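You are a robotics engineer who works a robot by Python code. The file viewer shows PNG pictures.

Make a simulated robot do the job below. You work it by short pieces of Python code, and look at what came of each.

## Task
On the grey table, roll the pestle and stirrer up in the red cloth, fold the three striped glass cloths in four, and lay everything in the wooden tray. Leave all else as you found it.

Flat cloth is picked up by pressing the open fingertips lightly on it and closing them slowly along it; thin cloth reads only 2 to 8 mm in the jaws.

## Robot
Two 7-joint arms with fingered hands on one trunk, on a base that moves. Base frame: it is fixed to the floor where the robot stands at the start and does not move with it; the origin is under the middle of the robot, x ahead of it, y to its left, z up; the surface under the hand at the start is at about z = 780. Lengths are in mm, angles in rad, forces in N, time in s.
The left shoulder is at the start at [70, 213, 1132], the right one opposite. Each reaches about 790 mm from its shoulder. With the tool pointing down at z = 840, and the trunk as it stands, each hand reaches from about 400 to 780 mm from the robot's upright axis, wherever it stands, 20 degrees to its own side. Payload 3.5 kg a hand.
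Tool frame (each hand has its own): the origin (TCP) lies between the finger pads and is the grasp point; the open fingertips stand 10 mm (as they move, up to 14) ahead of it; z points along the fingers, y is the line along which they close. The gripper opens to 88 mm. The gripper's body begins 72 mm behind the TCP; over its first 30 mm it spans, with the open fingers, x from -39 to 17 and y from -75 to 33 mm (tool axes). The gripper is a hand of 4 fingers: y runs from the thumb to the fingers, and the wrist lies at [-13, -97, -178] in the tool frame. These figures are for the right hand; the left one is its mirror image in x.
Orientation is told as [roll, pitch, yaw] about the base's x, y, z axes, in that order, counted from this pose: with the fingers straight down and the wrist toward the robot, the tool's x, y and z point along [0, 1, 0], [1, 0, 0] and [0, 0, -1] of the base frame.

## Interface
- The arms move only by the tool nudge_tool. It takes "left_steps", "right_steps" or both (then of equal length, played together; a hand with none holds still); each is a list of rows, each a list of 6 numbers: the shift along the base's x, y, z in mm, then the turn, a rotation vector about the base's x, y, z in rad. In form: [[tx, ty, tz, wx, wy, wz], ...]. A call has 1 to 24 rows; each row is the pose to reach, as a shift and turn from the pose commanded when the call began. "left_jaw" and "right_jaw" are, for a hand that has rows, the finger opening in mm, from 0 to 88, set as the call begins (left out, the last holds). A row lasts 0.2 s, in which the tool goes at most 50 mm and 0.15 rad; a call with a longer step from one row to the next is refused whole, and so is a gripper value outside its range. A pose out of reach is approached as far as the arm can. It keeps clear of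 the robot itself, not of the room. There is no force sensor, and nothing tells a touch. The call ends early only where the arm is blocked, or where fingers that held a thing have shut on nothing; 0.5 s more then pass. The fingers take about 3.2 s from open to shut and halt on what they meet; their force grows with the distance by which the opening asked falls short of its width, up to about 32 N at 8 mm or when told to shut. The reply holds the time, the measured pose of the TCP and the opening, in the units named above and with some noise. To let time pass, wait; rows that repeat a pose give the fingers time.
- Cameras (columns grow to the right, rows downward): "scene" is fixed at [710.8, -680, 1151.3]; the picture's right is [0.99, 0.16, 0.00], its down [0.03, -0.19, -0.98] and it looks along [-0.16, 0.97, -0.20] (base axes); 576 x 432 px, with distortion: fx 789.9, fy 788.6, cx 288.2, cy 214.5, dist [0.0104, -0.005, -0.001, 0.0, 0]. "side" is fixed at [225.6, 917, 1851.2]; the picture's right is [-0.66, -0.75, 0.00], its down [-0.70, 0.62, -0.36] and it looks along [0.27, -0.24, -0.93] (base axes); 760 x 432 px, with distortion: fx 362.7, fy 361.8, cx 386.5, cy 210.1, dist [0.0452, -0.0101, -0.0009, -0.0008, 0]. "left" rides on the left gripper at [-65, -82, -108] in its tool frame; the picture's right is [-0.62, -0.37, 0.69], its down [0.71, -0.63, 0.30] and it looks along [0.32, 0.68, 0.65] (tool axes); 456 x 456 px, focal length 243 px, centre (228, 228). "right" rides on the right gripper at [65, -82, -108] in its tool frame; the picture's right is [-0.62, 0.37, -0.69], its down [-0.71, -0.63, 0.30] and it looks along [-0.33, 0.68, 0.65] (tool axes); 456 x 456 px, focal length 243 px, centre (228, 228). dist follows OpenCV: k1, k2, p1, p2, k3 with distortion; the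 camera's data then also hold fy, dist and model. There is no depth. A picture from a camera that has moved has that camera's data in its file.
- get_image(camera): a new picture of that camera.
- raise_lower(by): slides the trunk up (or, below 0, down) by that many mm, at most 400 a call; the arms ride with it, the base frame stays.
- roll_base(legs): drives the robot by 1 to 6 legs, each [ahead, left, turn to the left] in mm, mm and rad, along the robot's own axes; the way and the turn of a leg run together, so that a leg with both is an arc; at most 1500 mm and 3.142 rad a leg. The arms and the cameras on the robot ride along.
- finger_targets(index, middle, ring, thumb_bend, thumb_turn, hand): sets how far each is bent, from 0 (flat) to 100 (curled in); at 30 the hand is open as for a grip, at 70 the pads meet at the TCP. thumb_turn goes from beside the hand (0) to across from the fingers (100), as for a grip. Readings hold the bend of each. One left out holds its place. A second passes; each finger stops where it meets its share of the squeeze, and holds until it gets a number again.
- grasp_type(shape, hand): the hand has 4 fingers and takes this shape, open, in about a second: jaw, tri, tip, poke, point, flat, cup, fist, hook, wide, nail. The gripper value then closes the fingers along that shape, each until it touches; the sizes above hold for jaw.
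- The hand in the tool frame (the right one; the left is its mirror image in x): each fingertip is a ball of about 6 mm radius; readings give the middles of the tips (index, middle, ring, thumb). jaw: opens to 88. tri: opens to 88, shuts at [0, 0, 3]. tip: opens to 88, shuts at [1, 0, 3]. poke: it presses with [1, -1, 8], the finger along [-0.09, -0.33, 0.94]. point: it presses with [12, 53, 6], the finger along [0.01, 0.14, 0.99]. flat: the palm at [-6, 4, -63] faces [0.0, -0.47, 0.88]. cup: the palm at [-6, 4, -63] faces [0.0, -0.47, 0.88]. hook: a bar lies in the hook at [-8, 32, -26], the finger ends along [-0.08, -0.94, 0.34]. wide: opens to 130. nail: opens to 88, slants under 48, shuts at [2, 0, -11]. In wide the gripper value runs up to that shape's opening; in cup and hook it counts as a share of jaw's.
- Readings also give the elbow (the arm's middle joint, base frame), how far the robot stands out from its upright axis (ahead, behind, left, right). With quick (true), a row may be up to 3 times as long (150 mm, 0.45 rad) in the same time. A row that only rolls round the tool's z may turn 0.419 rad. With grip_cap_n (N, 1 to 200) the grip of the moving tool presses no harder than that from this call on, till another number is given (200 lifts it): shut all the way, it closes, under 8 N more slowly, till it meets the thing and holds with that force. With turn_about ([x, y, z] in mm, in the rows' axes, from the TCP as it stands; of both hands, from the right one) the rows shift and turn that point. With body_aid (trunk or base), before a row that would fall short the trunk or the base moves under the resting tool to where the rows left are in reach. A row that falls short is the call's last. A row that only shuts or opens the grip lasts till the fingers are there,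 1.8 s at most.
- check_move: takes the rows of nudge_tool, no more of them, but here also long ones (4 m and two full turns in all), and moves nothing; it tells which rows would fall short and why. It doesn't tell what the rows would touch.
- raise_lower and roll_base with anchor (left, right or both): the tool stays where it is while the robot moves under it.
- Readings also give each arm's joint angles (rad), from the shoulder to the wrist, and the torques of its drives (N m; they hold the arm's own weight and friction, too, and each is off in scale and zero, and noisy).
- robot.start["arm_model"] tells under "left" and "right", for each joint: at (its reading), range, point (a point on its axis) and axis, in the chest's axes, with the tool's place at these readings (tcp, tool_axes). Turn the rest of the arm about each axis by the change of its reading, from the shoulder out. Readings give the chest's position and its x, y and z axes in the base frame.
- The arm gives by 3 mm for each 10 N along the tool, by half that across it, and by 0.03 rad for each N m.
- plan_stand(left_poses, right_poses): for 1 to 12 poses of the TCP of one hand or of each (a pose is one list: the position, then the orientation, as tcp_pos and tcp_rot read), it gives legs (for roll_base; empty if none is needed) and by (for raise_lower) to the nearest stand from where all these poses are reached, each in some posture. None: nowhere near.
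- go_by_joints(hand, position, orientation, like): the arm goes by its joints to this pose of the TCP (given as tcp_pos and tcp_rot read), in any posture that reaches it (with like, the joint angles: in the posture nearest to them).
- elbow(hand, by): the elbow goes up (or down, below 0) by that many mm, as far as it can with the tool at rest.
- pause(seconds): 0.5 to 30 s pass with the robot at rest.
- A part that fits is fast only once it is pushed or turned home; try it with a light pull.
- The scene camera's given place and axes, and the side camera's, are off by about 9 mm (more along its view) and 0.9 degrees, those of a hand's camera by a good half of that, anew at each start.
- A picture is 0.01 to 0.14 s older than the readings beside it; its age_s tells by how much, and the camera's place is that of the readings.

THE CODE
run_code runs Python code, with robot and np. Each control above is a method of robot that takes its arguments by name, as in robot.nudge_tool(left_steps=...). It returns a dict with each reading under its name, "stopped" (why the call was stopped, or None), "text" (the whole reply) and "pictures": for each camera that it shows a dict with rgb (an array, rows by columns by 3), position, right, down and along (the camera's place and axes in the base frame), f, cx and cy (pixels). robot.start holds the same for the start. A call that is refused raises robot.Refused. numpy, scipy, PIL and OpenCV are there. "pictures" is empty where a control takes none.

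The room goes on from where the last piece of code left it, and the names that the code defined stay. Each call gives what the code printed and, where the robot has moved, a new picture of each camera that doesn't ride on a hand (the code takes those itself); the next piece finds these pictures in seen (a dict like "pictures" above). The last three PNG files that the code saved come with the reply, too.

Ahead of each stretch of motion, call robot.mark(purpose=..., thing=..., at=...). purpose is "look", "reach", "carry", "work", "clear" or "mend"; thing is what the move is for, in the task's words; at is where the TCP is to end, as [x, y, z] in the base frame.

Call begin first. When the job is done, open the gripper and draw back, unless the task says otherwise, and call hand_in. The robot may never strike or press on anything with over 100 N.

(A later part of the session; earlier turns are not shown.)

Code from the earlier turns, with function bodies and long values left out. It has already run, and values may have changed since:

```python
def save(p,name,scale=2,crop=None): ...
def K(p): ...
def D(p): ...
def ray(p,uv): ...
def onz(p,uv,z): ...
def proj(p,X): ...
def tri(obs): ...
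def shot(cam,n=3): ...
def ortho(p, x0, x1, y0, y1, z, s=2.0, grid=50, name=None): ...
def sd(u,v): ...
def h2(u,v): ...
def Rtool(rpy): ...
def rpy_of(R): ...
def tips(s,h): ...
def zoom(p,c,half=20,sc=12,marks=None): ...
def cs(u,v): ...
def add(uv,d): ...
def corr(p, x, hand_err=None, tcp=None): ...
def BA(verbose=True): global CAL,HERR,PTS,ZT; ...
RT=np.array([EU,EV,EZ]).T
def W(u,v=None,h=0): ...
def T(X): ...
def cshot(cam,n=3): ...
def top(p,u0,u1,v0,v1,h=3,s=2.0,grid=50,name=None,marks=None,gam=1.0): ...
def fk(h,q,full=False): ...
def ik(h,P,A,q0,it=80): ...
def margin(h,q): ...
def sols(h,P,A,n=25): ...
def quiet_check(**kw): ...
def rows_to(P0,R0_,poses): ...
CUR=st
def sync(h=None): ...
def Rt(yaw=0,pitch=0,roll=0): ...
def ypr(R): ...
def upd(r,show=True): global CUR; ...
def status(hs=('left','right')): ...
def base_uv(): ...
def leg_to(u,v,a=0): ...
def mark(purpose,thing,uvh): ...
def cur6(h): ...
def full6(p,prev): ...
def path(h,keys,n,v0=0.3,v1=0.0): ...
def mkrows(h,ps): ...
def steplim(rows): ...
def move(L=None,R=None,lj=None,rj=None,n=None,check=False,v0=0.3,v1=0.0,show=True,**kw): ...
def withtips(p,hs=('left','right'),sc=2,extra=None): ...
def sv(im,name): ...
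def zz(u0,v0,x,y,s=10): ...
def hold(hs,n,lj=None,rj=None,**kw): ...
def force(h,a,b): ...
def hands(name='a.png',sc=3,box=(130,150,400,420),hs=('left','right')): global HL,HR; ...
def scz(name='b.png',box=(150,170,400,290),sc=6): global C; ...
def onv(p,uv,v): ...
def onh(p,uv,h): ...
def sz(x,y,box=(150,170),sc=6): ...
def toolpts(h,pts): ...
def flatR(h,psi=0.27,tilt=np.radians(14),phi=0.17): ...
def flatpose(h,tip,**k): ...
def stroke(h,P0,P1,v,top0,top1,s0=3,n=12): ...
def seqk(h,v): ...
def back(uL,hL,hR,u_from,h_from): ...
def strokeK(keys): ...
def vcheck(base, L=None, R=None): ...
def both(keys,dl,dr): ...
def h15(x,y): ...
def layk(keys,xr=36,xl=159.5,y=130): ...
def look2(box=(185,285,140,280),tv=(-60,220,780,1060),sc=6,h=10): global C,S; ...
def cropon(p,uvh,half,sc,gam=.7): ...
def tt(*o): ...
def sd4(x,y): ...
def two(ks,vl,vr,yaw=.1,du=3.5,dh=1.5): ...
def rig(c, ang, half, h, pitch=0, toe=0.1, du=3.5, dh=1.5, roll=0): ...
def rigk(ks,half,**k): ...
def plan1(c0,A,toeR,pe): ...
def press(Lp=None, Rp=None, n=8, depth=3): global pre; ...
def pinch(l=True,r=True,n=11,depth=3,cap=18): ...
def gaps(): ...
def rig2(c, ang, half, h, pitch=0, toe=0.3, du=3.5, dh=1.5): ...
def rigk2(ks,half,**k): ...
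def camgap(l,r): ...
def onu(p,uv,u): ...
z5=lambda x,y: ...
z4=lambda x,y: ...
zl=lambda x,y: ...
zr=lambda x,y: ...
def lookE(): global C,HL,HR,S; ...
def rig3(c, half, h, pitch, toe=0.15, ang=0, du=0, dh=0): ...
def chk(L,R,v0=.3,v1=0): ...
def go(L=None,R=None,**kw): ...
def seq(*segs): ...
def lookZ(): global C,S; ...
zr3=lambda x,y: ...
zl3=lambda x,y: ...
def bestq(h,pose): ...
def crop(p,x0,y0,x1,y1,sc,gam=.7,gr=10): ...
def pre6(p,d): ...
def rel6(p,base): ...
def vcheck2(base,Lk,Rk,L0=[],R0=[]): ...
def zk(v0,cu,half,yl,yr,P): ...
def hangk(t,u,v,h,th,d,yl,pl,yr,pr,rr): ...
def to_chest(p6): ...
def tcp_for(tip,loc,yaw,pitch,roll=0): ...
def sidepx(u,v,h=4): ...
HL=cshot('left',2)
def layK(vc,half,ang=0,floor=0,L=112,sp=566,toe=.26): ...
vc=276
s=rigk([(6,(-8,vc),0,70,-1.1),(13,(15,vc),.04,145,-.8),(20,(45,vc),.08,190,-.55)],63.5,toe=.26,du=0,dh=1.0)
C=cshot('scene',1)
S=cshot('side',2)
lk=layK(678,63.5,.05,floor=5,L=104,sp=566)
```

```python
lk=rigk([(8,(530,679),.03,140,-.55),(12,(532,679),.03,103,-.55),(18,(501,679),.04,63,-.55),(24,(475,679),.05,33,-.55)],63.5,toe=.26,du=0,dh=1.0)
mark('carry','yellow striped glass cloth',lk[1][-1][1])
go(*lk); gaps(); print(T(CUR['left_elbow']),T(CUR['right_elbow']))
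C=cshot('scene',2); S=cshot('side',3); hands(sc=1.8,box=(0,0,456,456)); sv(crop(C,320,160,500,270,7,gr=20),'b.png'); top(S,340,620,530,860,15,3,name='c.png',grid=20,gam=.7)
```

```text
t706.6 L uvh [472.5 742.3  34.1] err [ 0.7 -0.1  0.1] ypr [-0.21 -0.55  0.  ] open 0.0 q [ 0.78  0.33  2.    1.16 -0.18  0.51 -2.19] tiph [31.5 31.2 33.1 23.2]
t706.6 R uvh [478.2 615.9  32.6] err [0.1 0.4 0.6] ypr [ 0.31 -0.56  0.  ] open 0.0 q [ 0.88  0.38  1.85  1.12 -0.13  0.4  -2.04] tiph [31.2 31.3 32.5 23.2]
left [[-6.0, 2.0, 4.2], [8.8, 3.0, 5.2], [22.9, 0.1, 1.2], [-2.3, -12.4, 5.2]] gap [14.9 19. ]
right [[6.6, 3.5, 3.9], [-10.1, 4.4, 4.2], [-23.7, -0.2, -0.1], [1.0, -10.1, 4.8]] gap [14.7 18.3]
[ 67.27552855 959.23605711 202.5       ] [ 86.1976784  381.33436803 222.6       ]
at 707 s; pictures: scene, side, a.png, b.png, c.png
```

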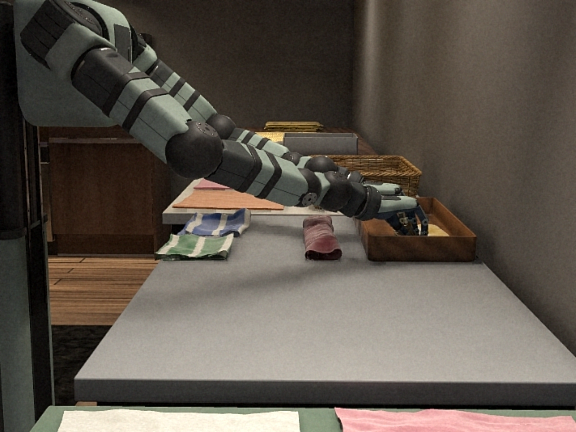

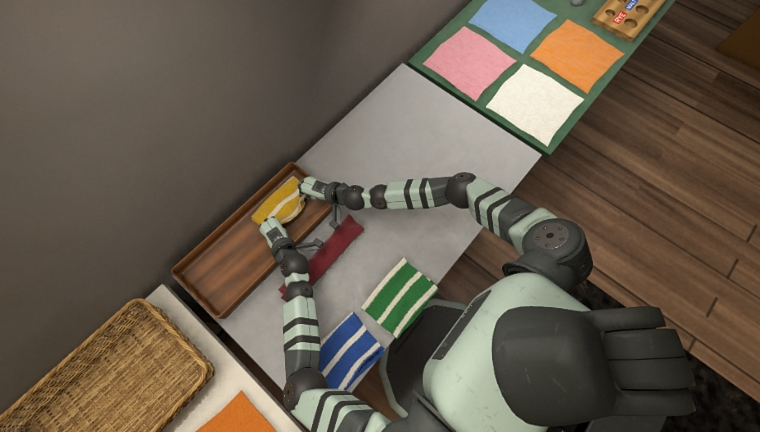

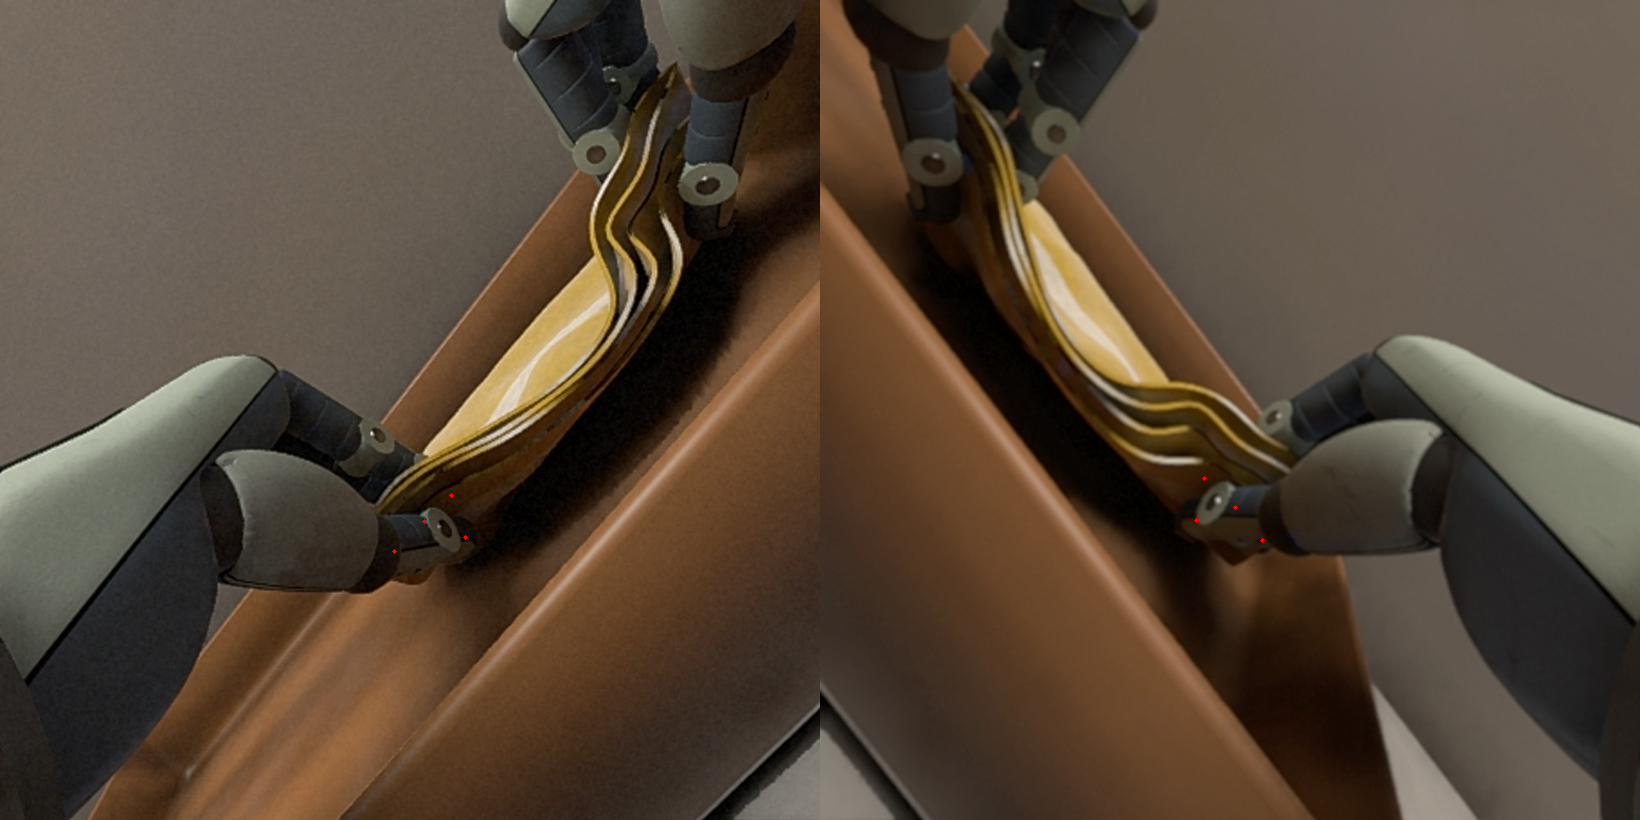

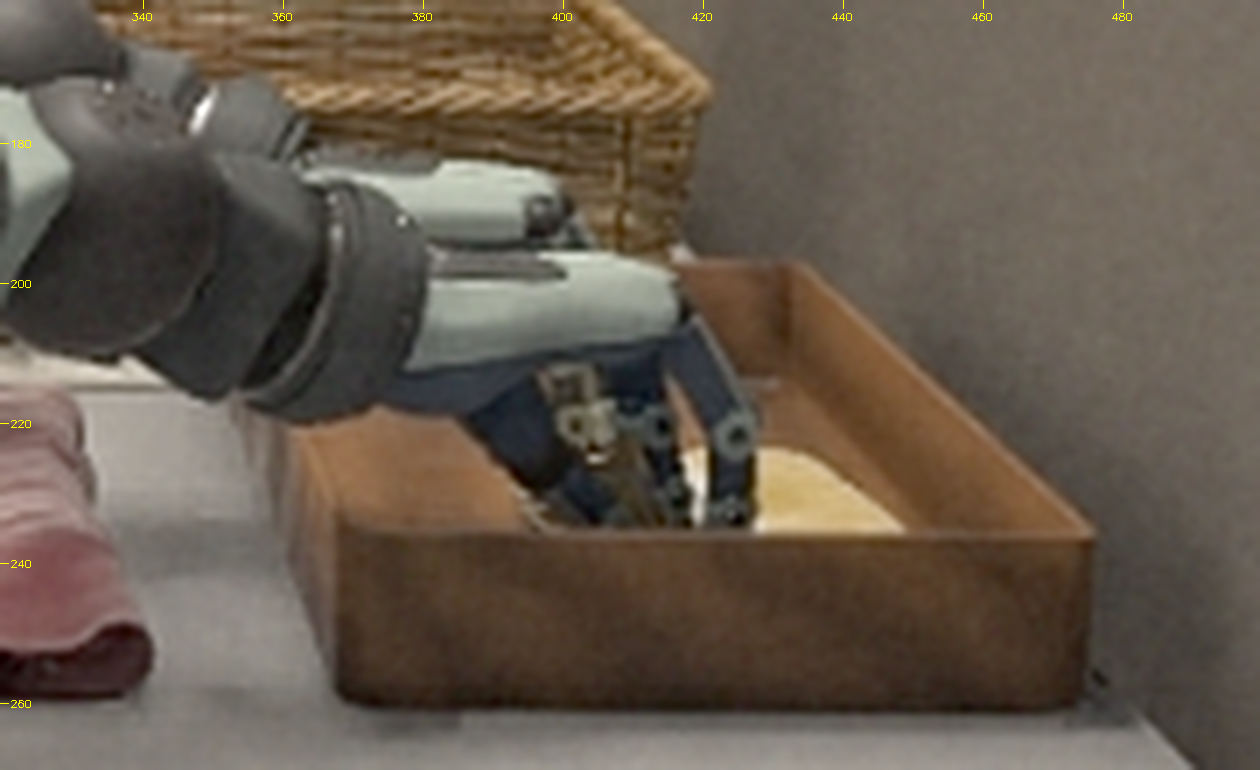

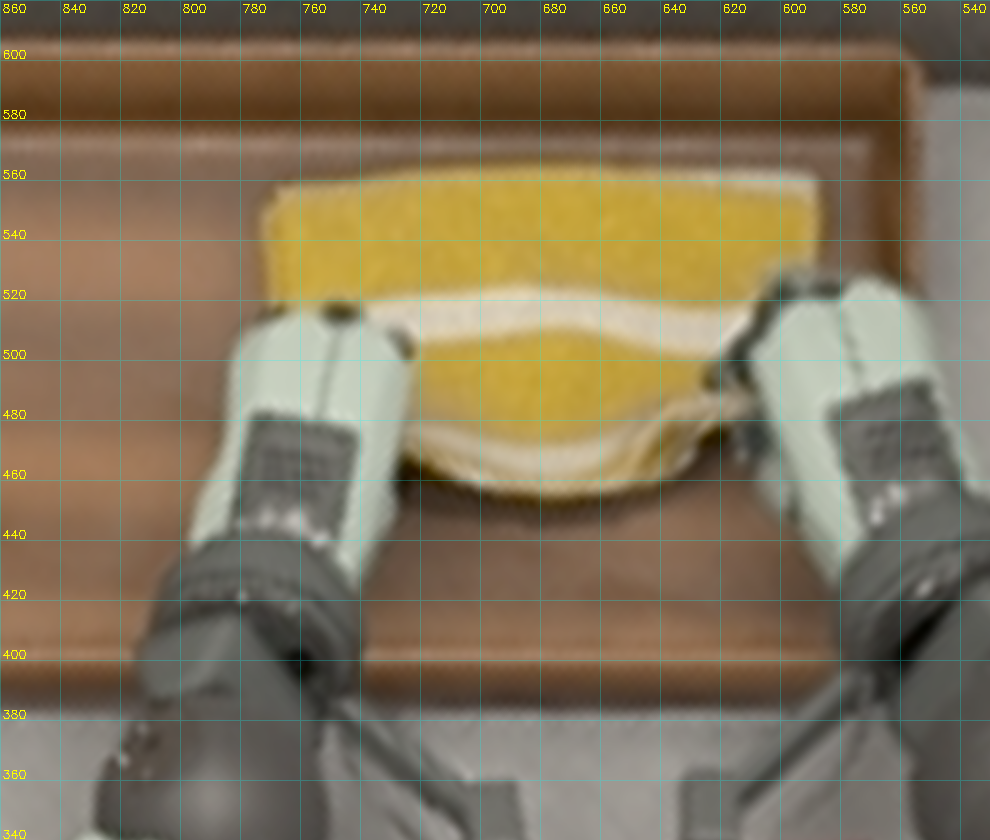

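```python
lk=rigk([(4,(470,679),.05,35,-.55),(9,(448,679),.04,43,-.55),(16,(425,679),0,115,-.6)],64.5,toe=.26,du=0,dh=1.0)
mark('clear','yellow striped glass cloth',lk[1][-1][1])
go(*lk,lj=22,rj=22); print(T(CUR['left_elbow']),T(CUR['right_elbow']))
C=cshot('scene',2); S=cshot('side',3); hands(sc=1.8,box=(0,0,456,456)); top(S,340,620,530,860,15,3,name='c.png',grid=20,gam=.7)
```

```text
t710.9 L uvh [425.2 744.1 116.5] err [0.2 0.6 0.5] ypr [-0.26 -0.6   0.  ] open 22.4 q [ 0.78  0.54  2.02  1.64 -0.13  0.72 -2.18] tiph [123.5 122.7 126.9 104.2]
t710.9 R uvh [424.4 614.6 114.8] err [-0.6  0.1  0.8] ypr [ 0.27 -0.59 -0.  ] open 21.3 q [ 0.86  0.57  1.89  1.65 -0.17  0.76 -2.08] tiph [121.1 121.6 125.4 102.7]
[  51.2117058  1018.86460395  216.4       ] [ 67.44493159 326.16748949 232.4       ]
at 711 s; pictures: scene, side, a.png, c.png
```

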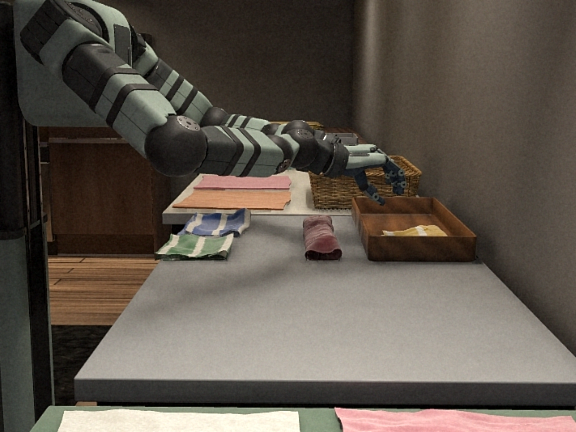

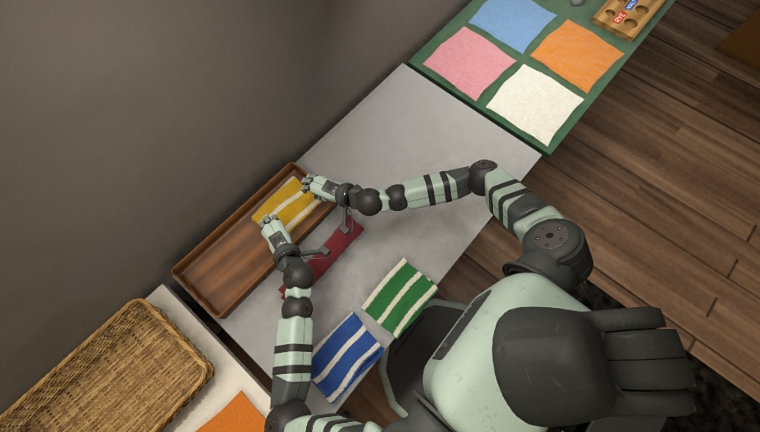

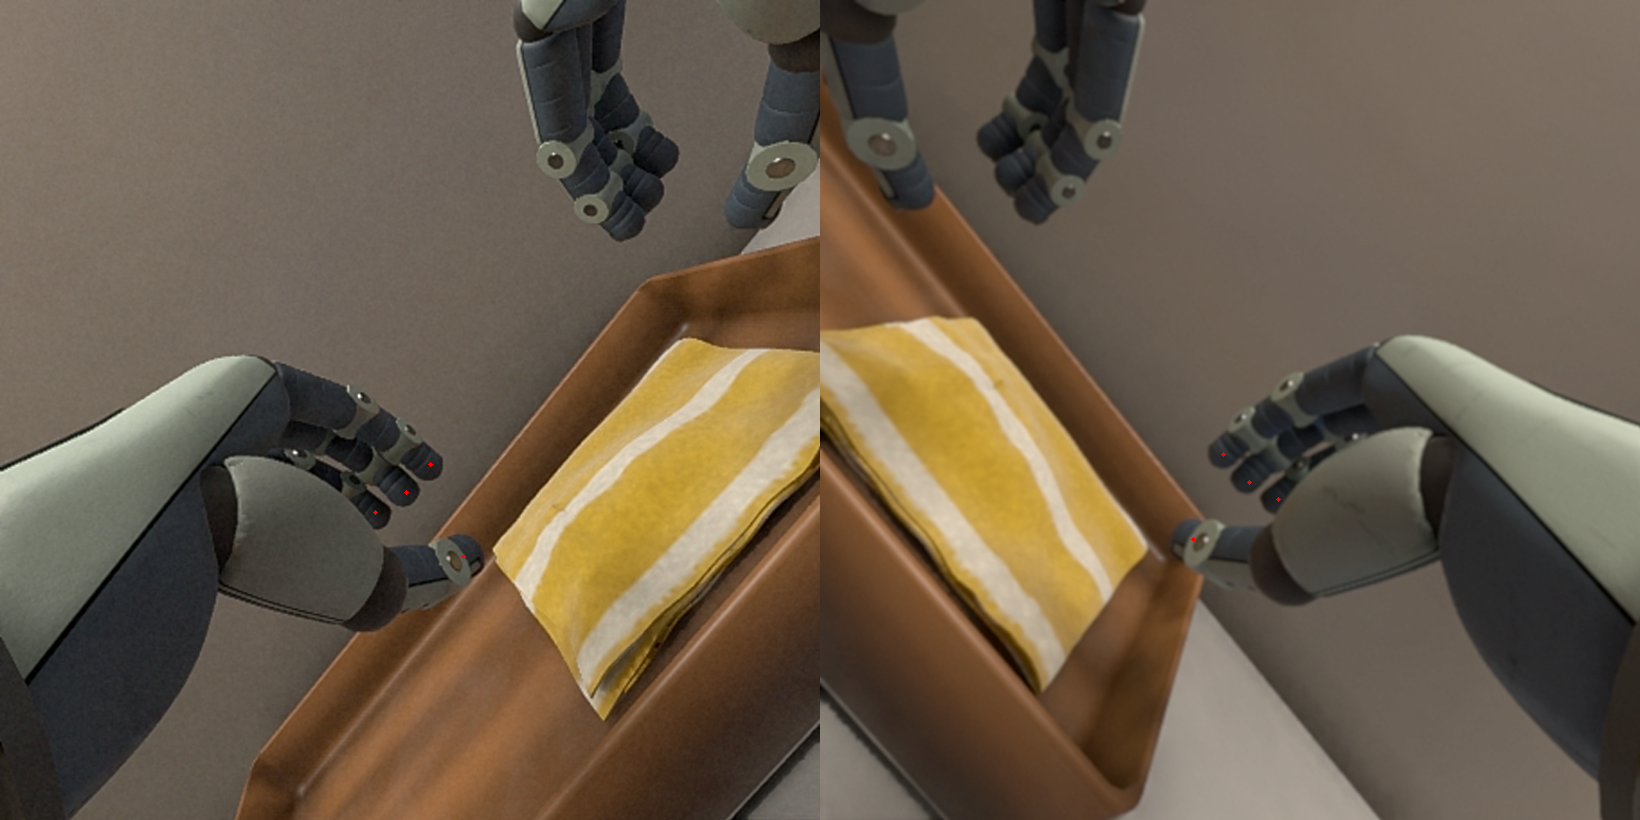

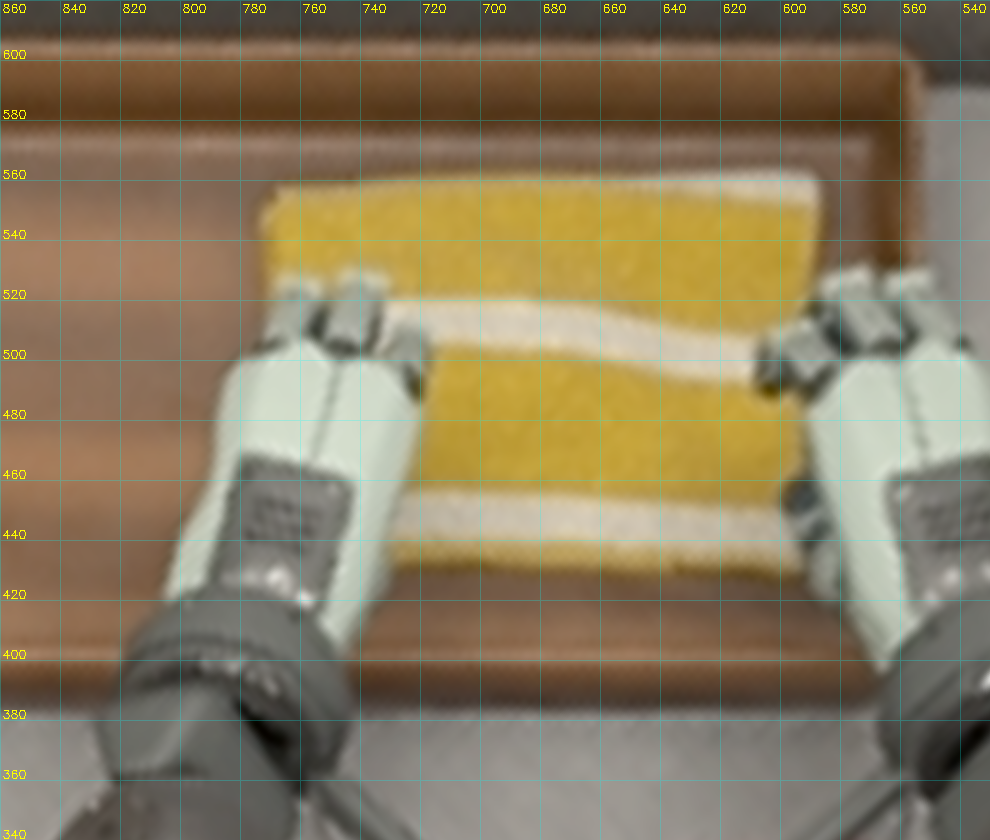

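```python
mark('reach','green striped glass cloth',(62,668,10))
upd(robot.roll_base(legs=[leg_to(-545,655)]),False); sync(); print(base_uv()); status()
C=cshot('scene',3); S=cshot('side',5); hands(sc=1.8,box=(0,0,456,456)); top(S,-60,620,530,1040,8,2,name='c.png',grid=20,gam=.7)
```

```text
(array([-548.7,  654. ]), 0.009, 1201.7)
t713.7 L uvh [ 86.7 720.6 117. ] err [0. 0. 0.] ypr [-0.26 -0.59  0.  ] open 22.4 q [ 0.76  0.58  2.01  1.73 -0.18  0.77 -2.2 ] tiph [124.  123.1 127.2 104.8]
t713.7 R uvh [ 85.5 590.5 115.5] err [0. 0. 0.] ypr [ 0.26 -0.6  -0.  ] open 21.3 q [ 0.84  0.61  1.87  1.73 -0.23  0.8  -2.12] tiph [121.8 122.3 126.  103.3]
at 714 s; pictures: scene, side, a.png, c.png
```

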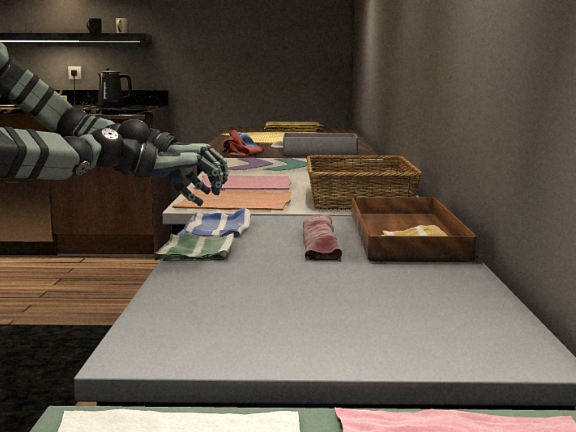

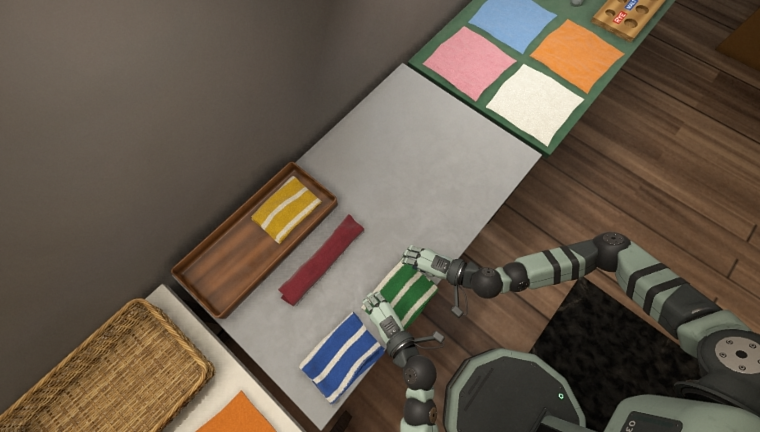

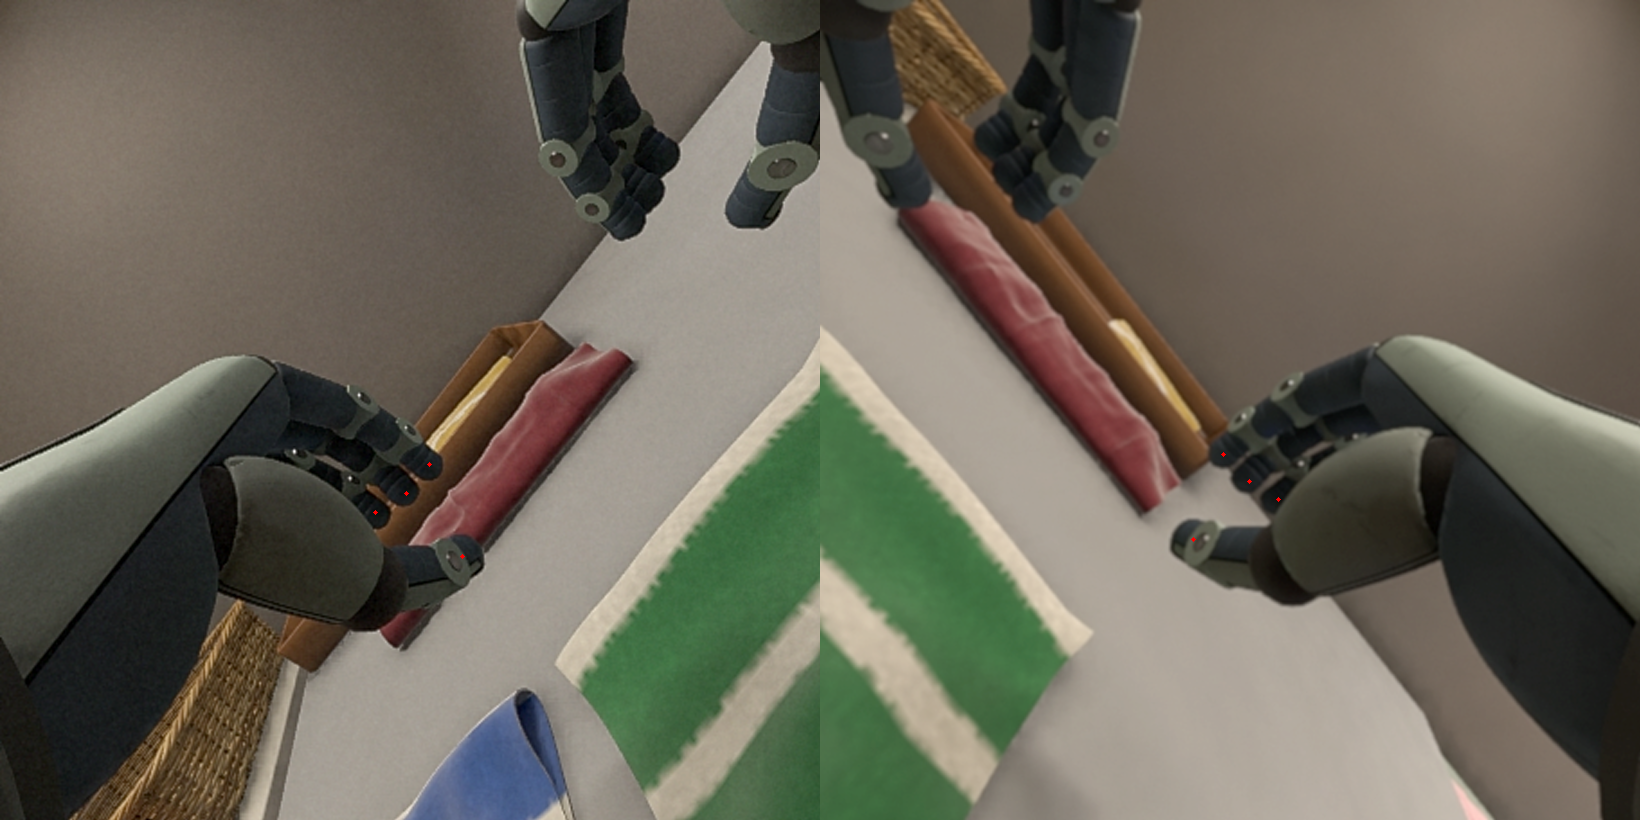

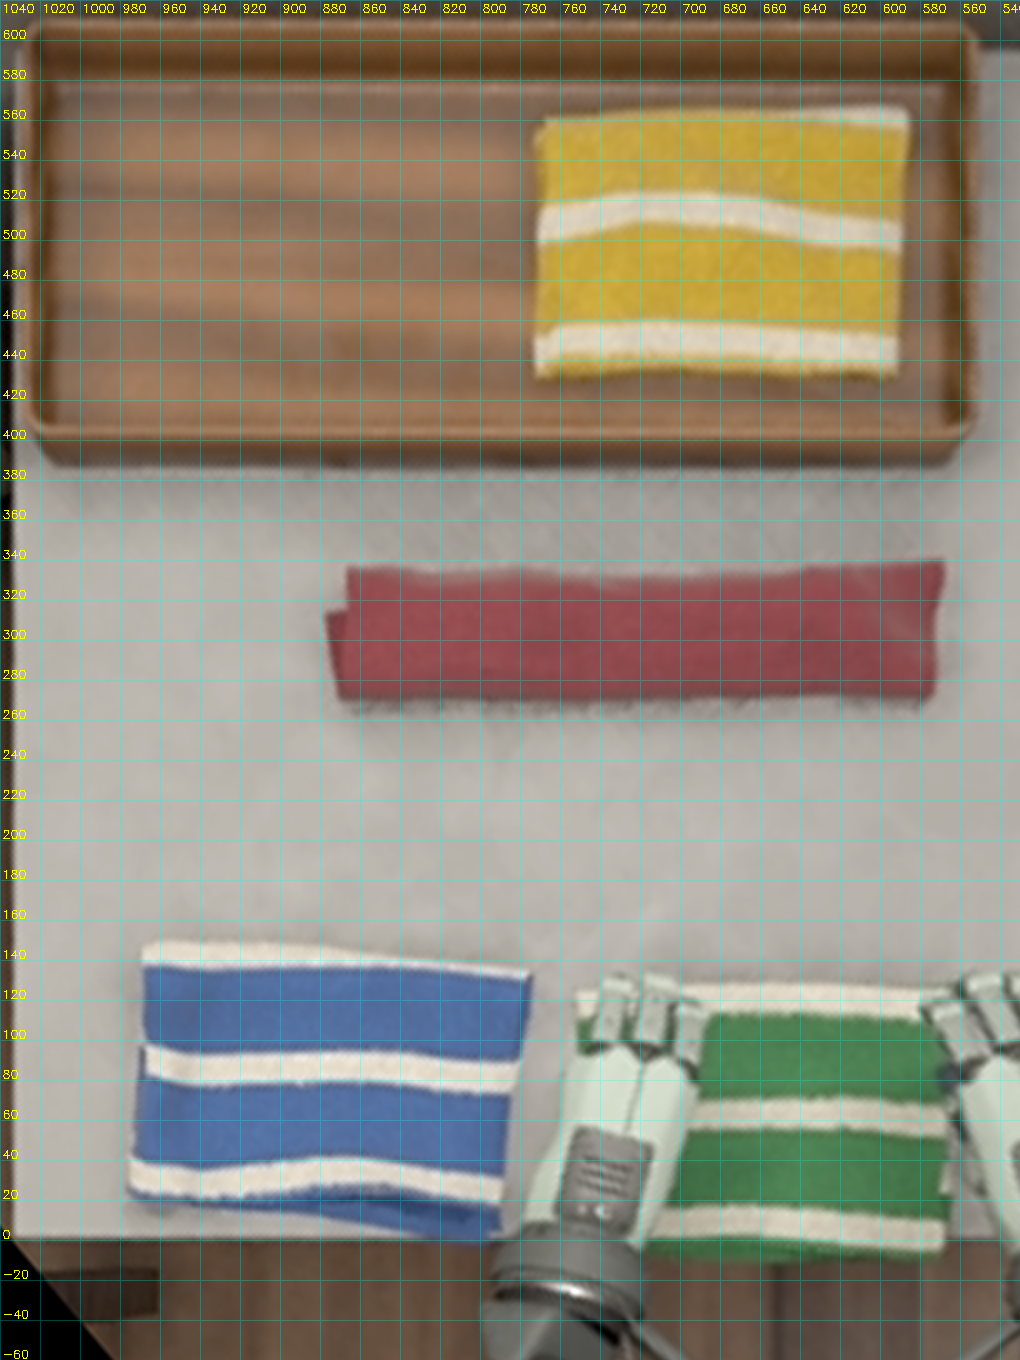

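```python
Lk=[(12,(68,680,62,-.55,-.1,0)),(19,(64,672,27,-.6,-.02,0))]
Rk=[(7,(0,583,88,.26,-.85,0)),(13,(-62,578,45,.22,-1.12,0)),(19,(-80,577,0,.2,-1.27,0))]
PL=np.array(path('left',Lk,19)); PR=np.array(path('right',Rk,19)); print([camgap(a,b) for a,b in zip(PL,PR)][::2])
mark('reach','green striped glass cloth',(64,672,10))
go(Lk,Rk,lj=60,rj=50,v1=.3); pre=CUR
go([(4,(None,None,9.5))],None,v0=.6)
print(force('left',pre,CUR)[0],T(tips(CUR,'left')).round(1),CUR['left_fingertips'])
HR=cshot('right',2); sv(crop(dict(rgb=withtips(HR,['right'],1)),0,100,280,380,4,gam=.5,gr=20),'a.png')
```

```text
[72.1, 83.4, 109.3, 139.6, 170.0, 200.1, 221.4, 236.6, 250.3, 256.3]
t718.7 L uvh [ 61.8 672.   25.6] err [-2.2  0.  -1.4] ypr [-0.6  -0.02  0.  ] open 61.0 q [ 0.99  0.3   2.07  1.22  0.81  0.59 -1.88] tiph [23.7 23.6 25.8 21.5]
t718.7 R uvh [-81.4 576.7  -0.7] err [-1.4 -0.3 -0.7] ypr [ 0.2  -1.27  0.  ] open 48.2 q [ 0.13  0.3   1.84  1.18 -1.32 -0.4  -2.43] tiph [ 27.   28.1  28.1 -31.8]
t719.7 L uvh [ 62.5 671.8  11.3] err [-1.5 -0.2  1.8] ypr [-0.6  -0.02 -0.  ] open 61.3 q [ 0.98  0.29  2.04  1.18  0.76  0.56 -1.91] tiph [ 9.4  9.3 11.5  7. ]
[-1.6  1.7  6. ] [[ 89.1 646.9   9.4]
 [ 97.2 658.7   9.3]
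 [105.7 670.5  11.5]
 [ 31.6 693.7   7. ]] [[-5.6, 36.0, 2.7], [8.8, 36.0, 2.8], [23.3, 36.5, 0.6], [0.6, -37.9, 3.4]]
at 720 s; pictures: scene, side, a.png
```

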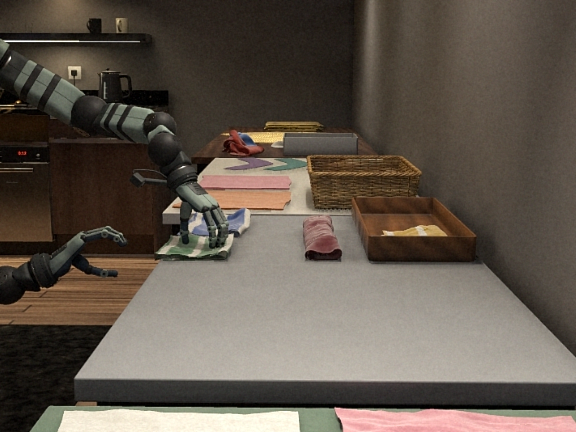

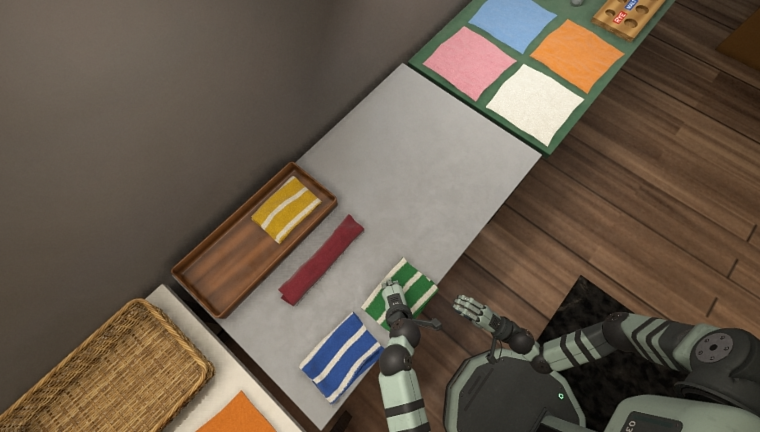

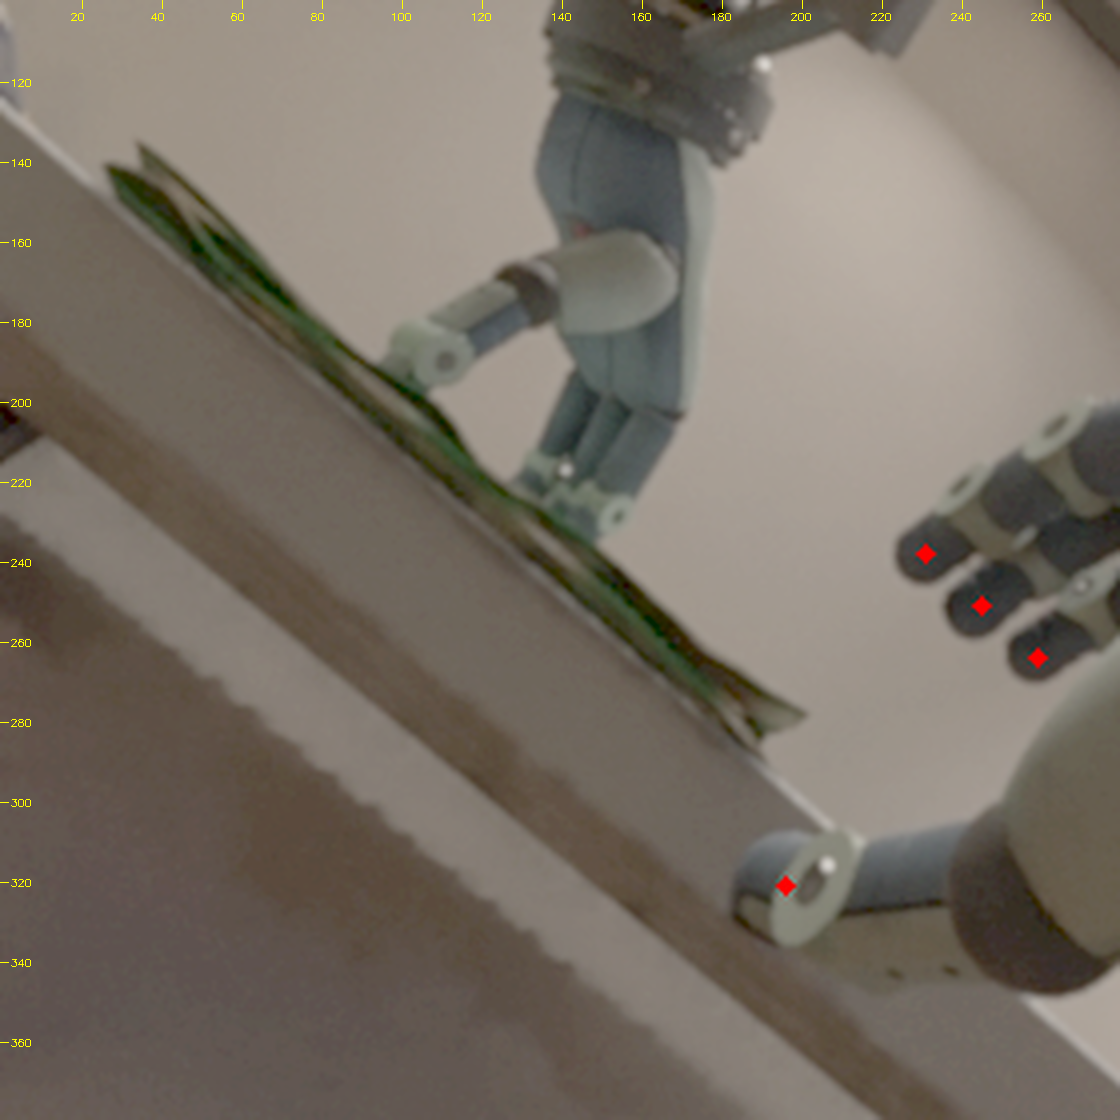

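```python
go([(7,(42,672))],None); print(T(tips(CUR,'left')).round(1))
HR=cshot('right',2); C=cshot('scene',1); S=cshot('side',2)
sv(crop(dict(rgb=withtips(HR,['right'],1)),0,100,280,380,4,gam=.5,gr=20),'a.png'); sv(np.hstack([crop(C,120,215,240,285,8,gr=10),top(S,-60,127,540,800,4,3,gam=.7,grid=20)[:560]]),'b.png')
```

```text
t721.6 L uvh [ 41.5 672.1  10.8] err [-0.5  0.1  1.3] ypr [-0.6  -0.02  0.  ] open 59.4 q [ 0.95  0.34  2.03  1.31  0.77  0.61 -1.85] tiph [ 8.8  8.8 11.   7.8]
[[ 68.1 647.1   8.8]
 [ 76.2 659.    8.8]
 [ 84.8 670.7  11. ]
 [ 10.5 691.6   7.8]]
at 722 s; pictures: scene, side, a.png, b.png
```

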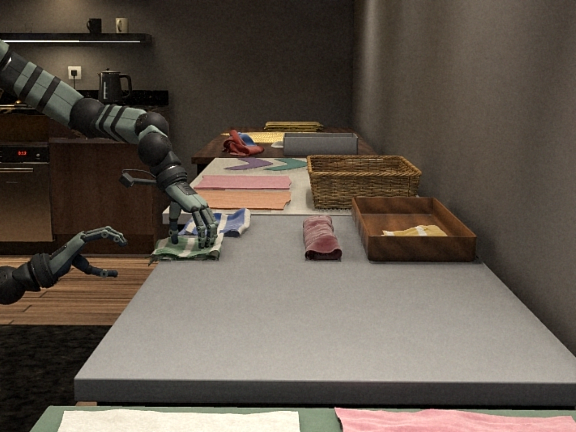

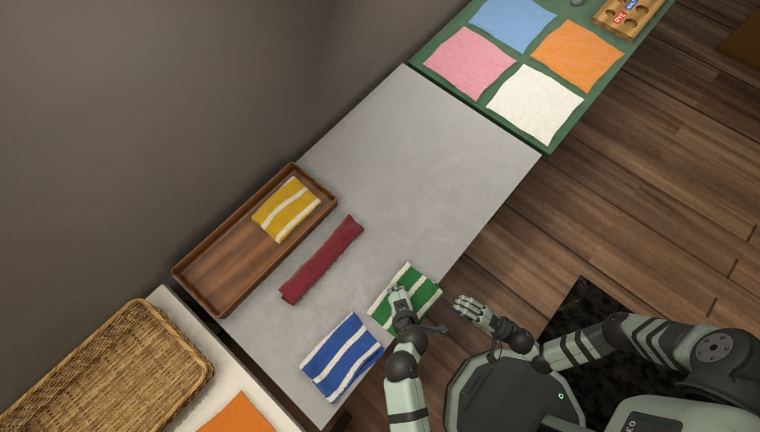

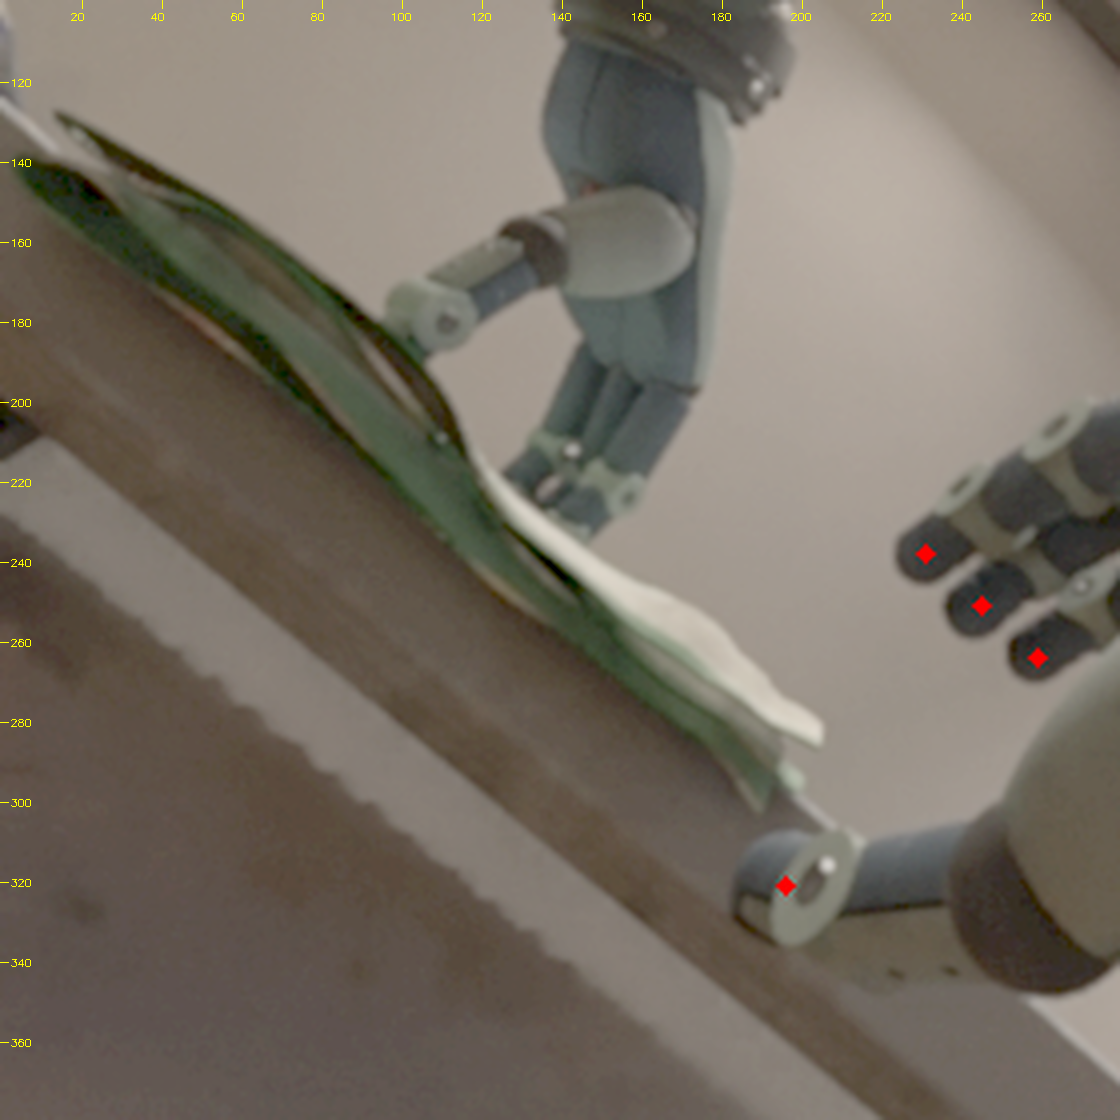

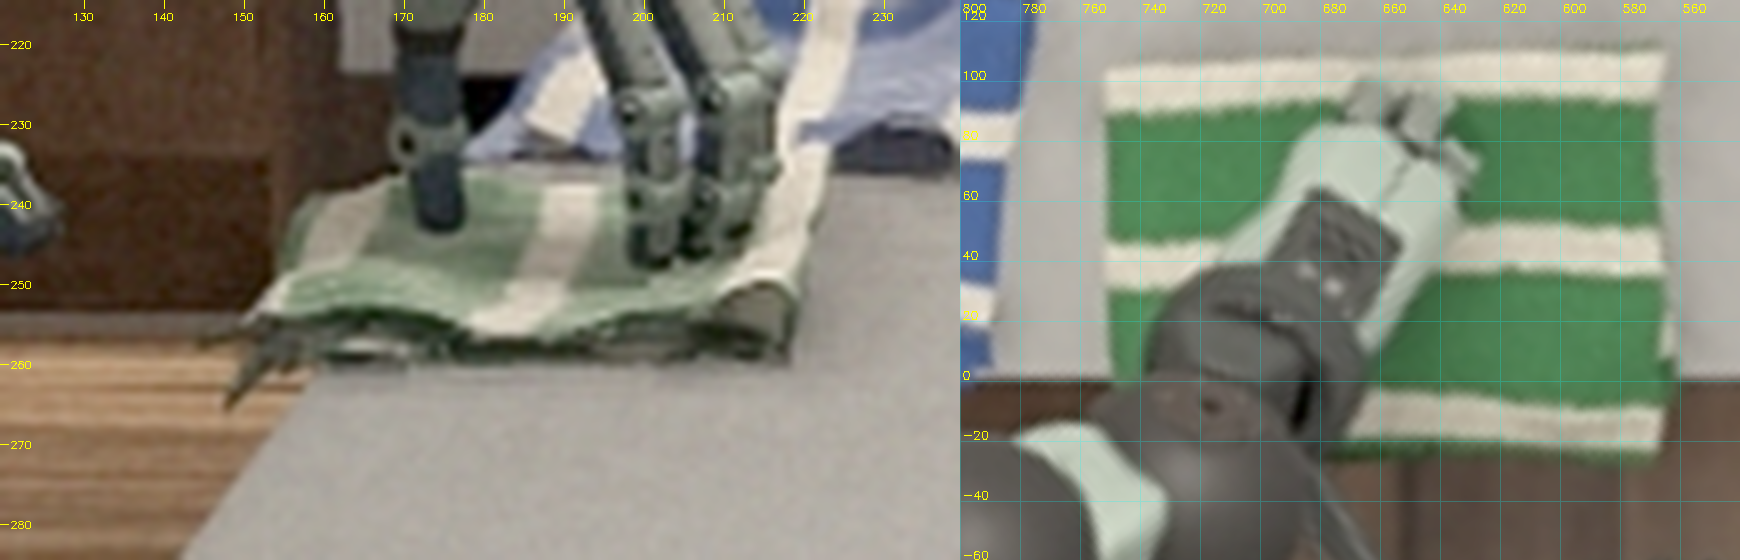

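```python
HR=cshot('right',6); C=cshot('scene',8)
sv(crop(HR,100,210,220,320,10,gam=.45,gr=10),'a.png'); sv(crop(C,138,244,188,274,24,gam=.5,gr=5),'b.png')
print(tt((HR,(190,302)),(C,(148,265))),tt((HR,(205,286)),(C,(144,258))),tt((HR,(200,296)),(C,(155,261))))
print([onu(HR,px,0) for px in [(200,299),(215,310)]])
```

```text
(array([-20.4, 569. , -12.7]), [2.8, 2.8]) (array([-27.2, 568.4,   2. ]), [1.5, 1.5]) (array([ -5.8, 561.4,  -2.1]), [1.7, 1.7])
[array([  0. , 557.9,  -4.6]), array([  0. , 540.3,  -3.4])]
at 722 s; pictures: a.png, b.png
```

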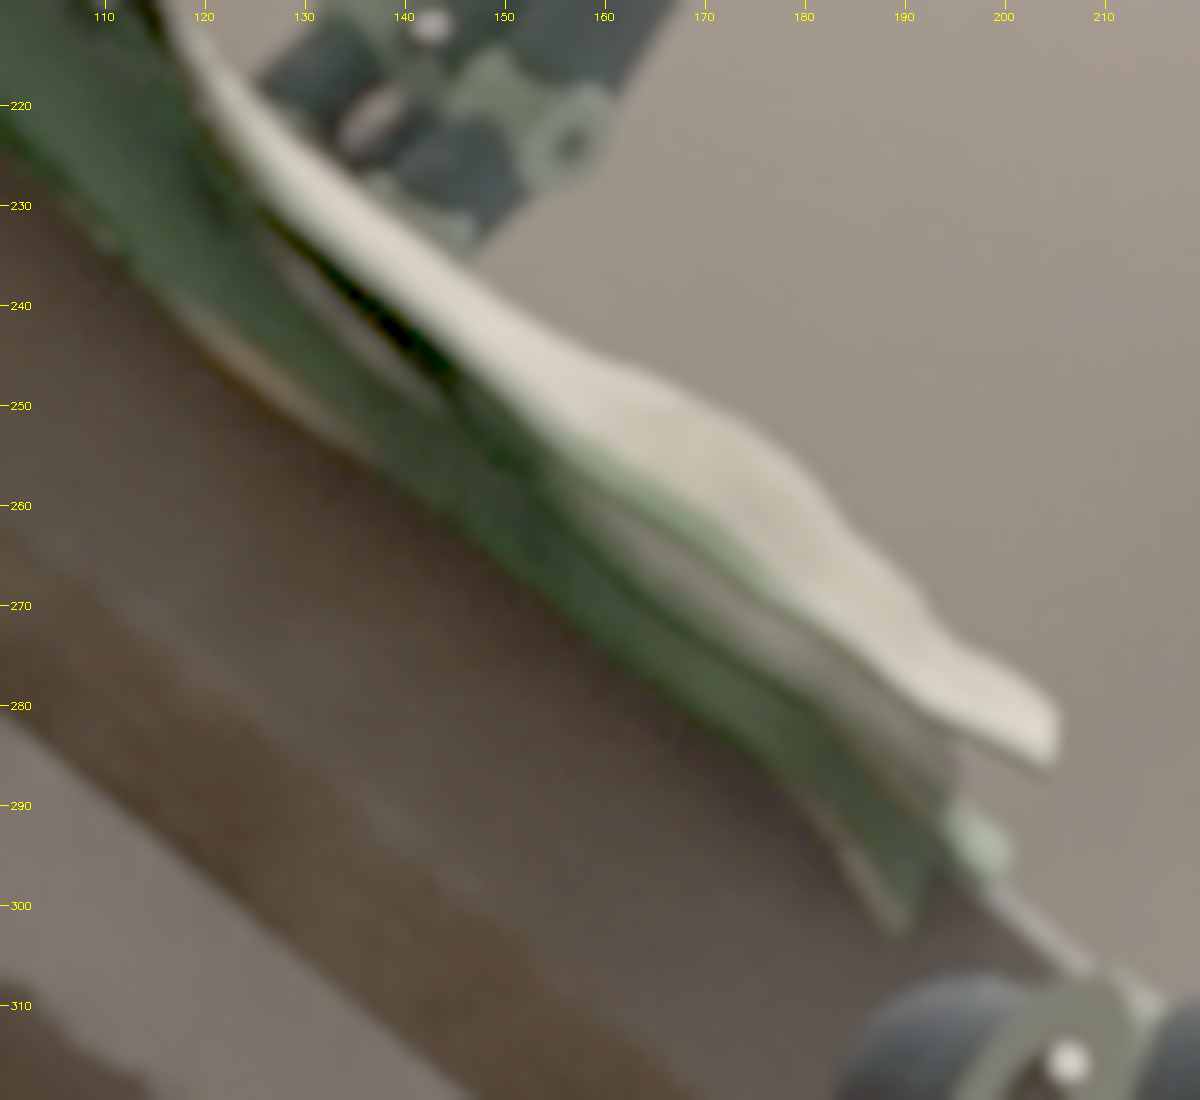

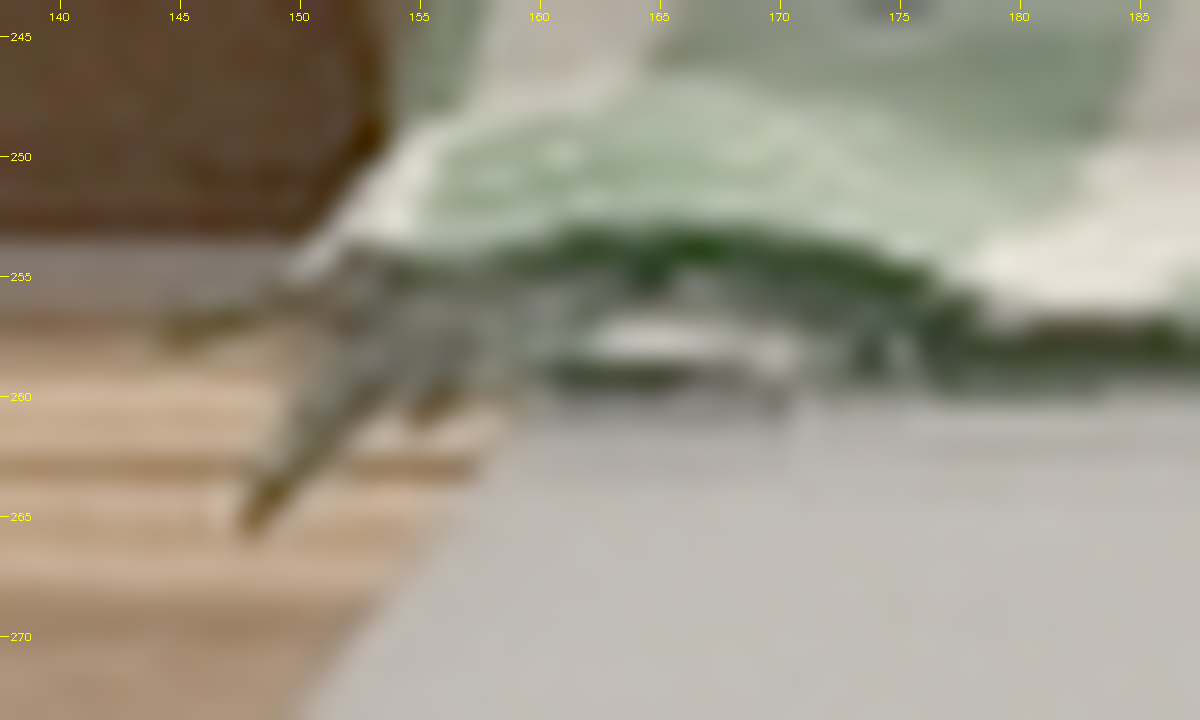

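```python
l0=cur6('left'); locL=(0.6,-37,3); thL=l0[:3]+(Rt(*l0[3:])@np.array(locL))@RT
A_2=tcp_for(thL+[-5,0,0],locL,-.66,-.02)
mark('reach','green striped glass cloth',(-4,592,-2))
go([(5,A_2),(13,())],[(5,(-62,582,-3)),(13,(-3,592,-3))],rj=54); print(T(tips(CUR,'right')).round(1))
HR=cshot('right',3); C=cshot('scene',4)
sv(crop(dict(rgb=withtips(HR,['right'],1)),100,180,300,380,5,gam=.45,gr=20),'a.png'); sv(crop(C,120,230,190,290,16,gam=.5,gr=5),'b.png')
```

```text
t725.4 L uvh [ 34.8 670.   11. ] err [-0.9 -0.3  1.5] ypr [-0.66 -0.02 -0.  ] open 28.0 q [ 0.94  0.35  2.05  1.32  0.8   0.59 -1.89] tiph [7.3 8.5 9.7 8. ]
t725.4 R uvh [ -4.1 591.8  -4.6] err [-1.1 -0.2 -1.6] ypr [ 0.19 -1.27  0.01] open 54.0 q [ 0.26  0.12  2.    0.87 -1.18 -0.48 -2.33] tiph [ 24.7  26.   27.2 -37.2]
[[  8.  599.3  24.7]
 [ 10.4 585.   26. ]
 [  9.8 571.1  27.2]
 [-10.7 590.5 -37.2]]
at 725 s; pictures: scene, side, a.png, b.png
```

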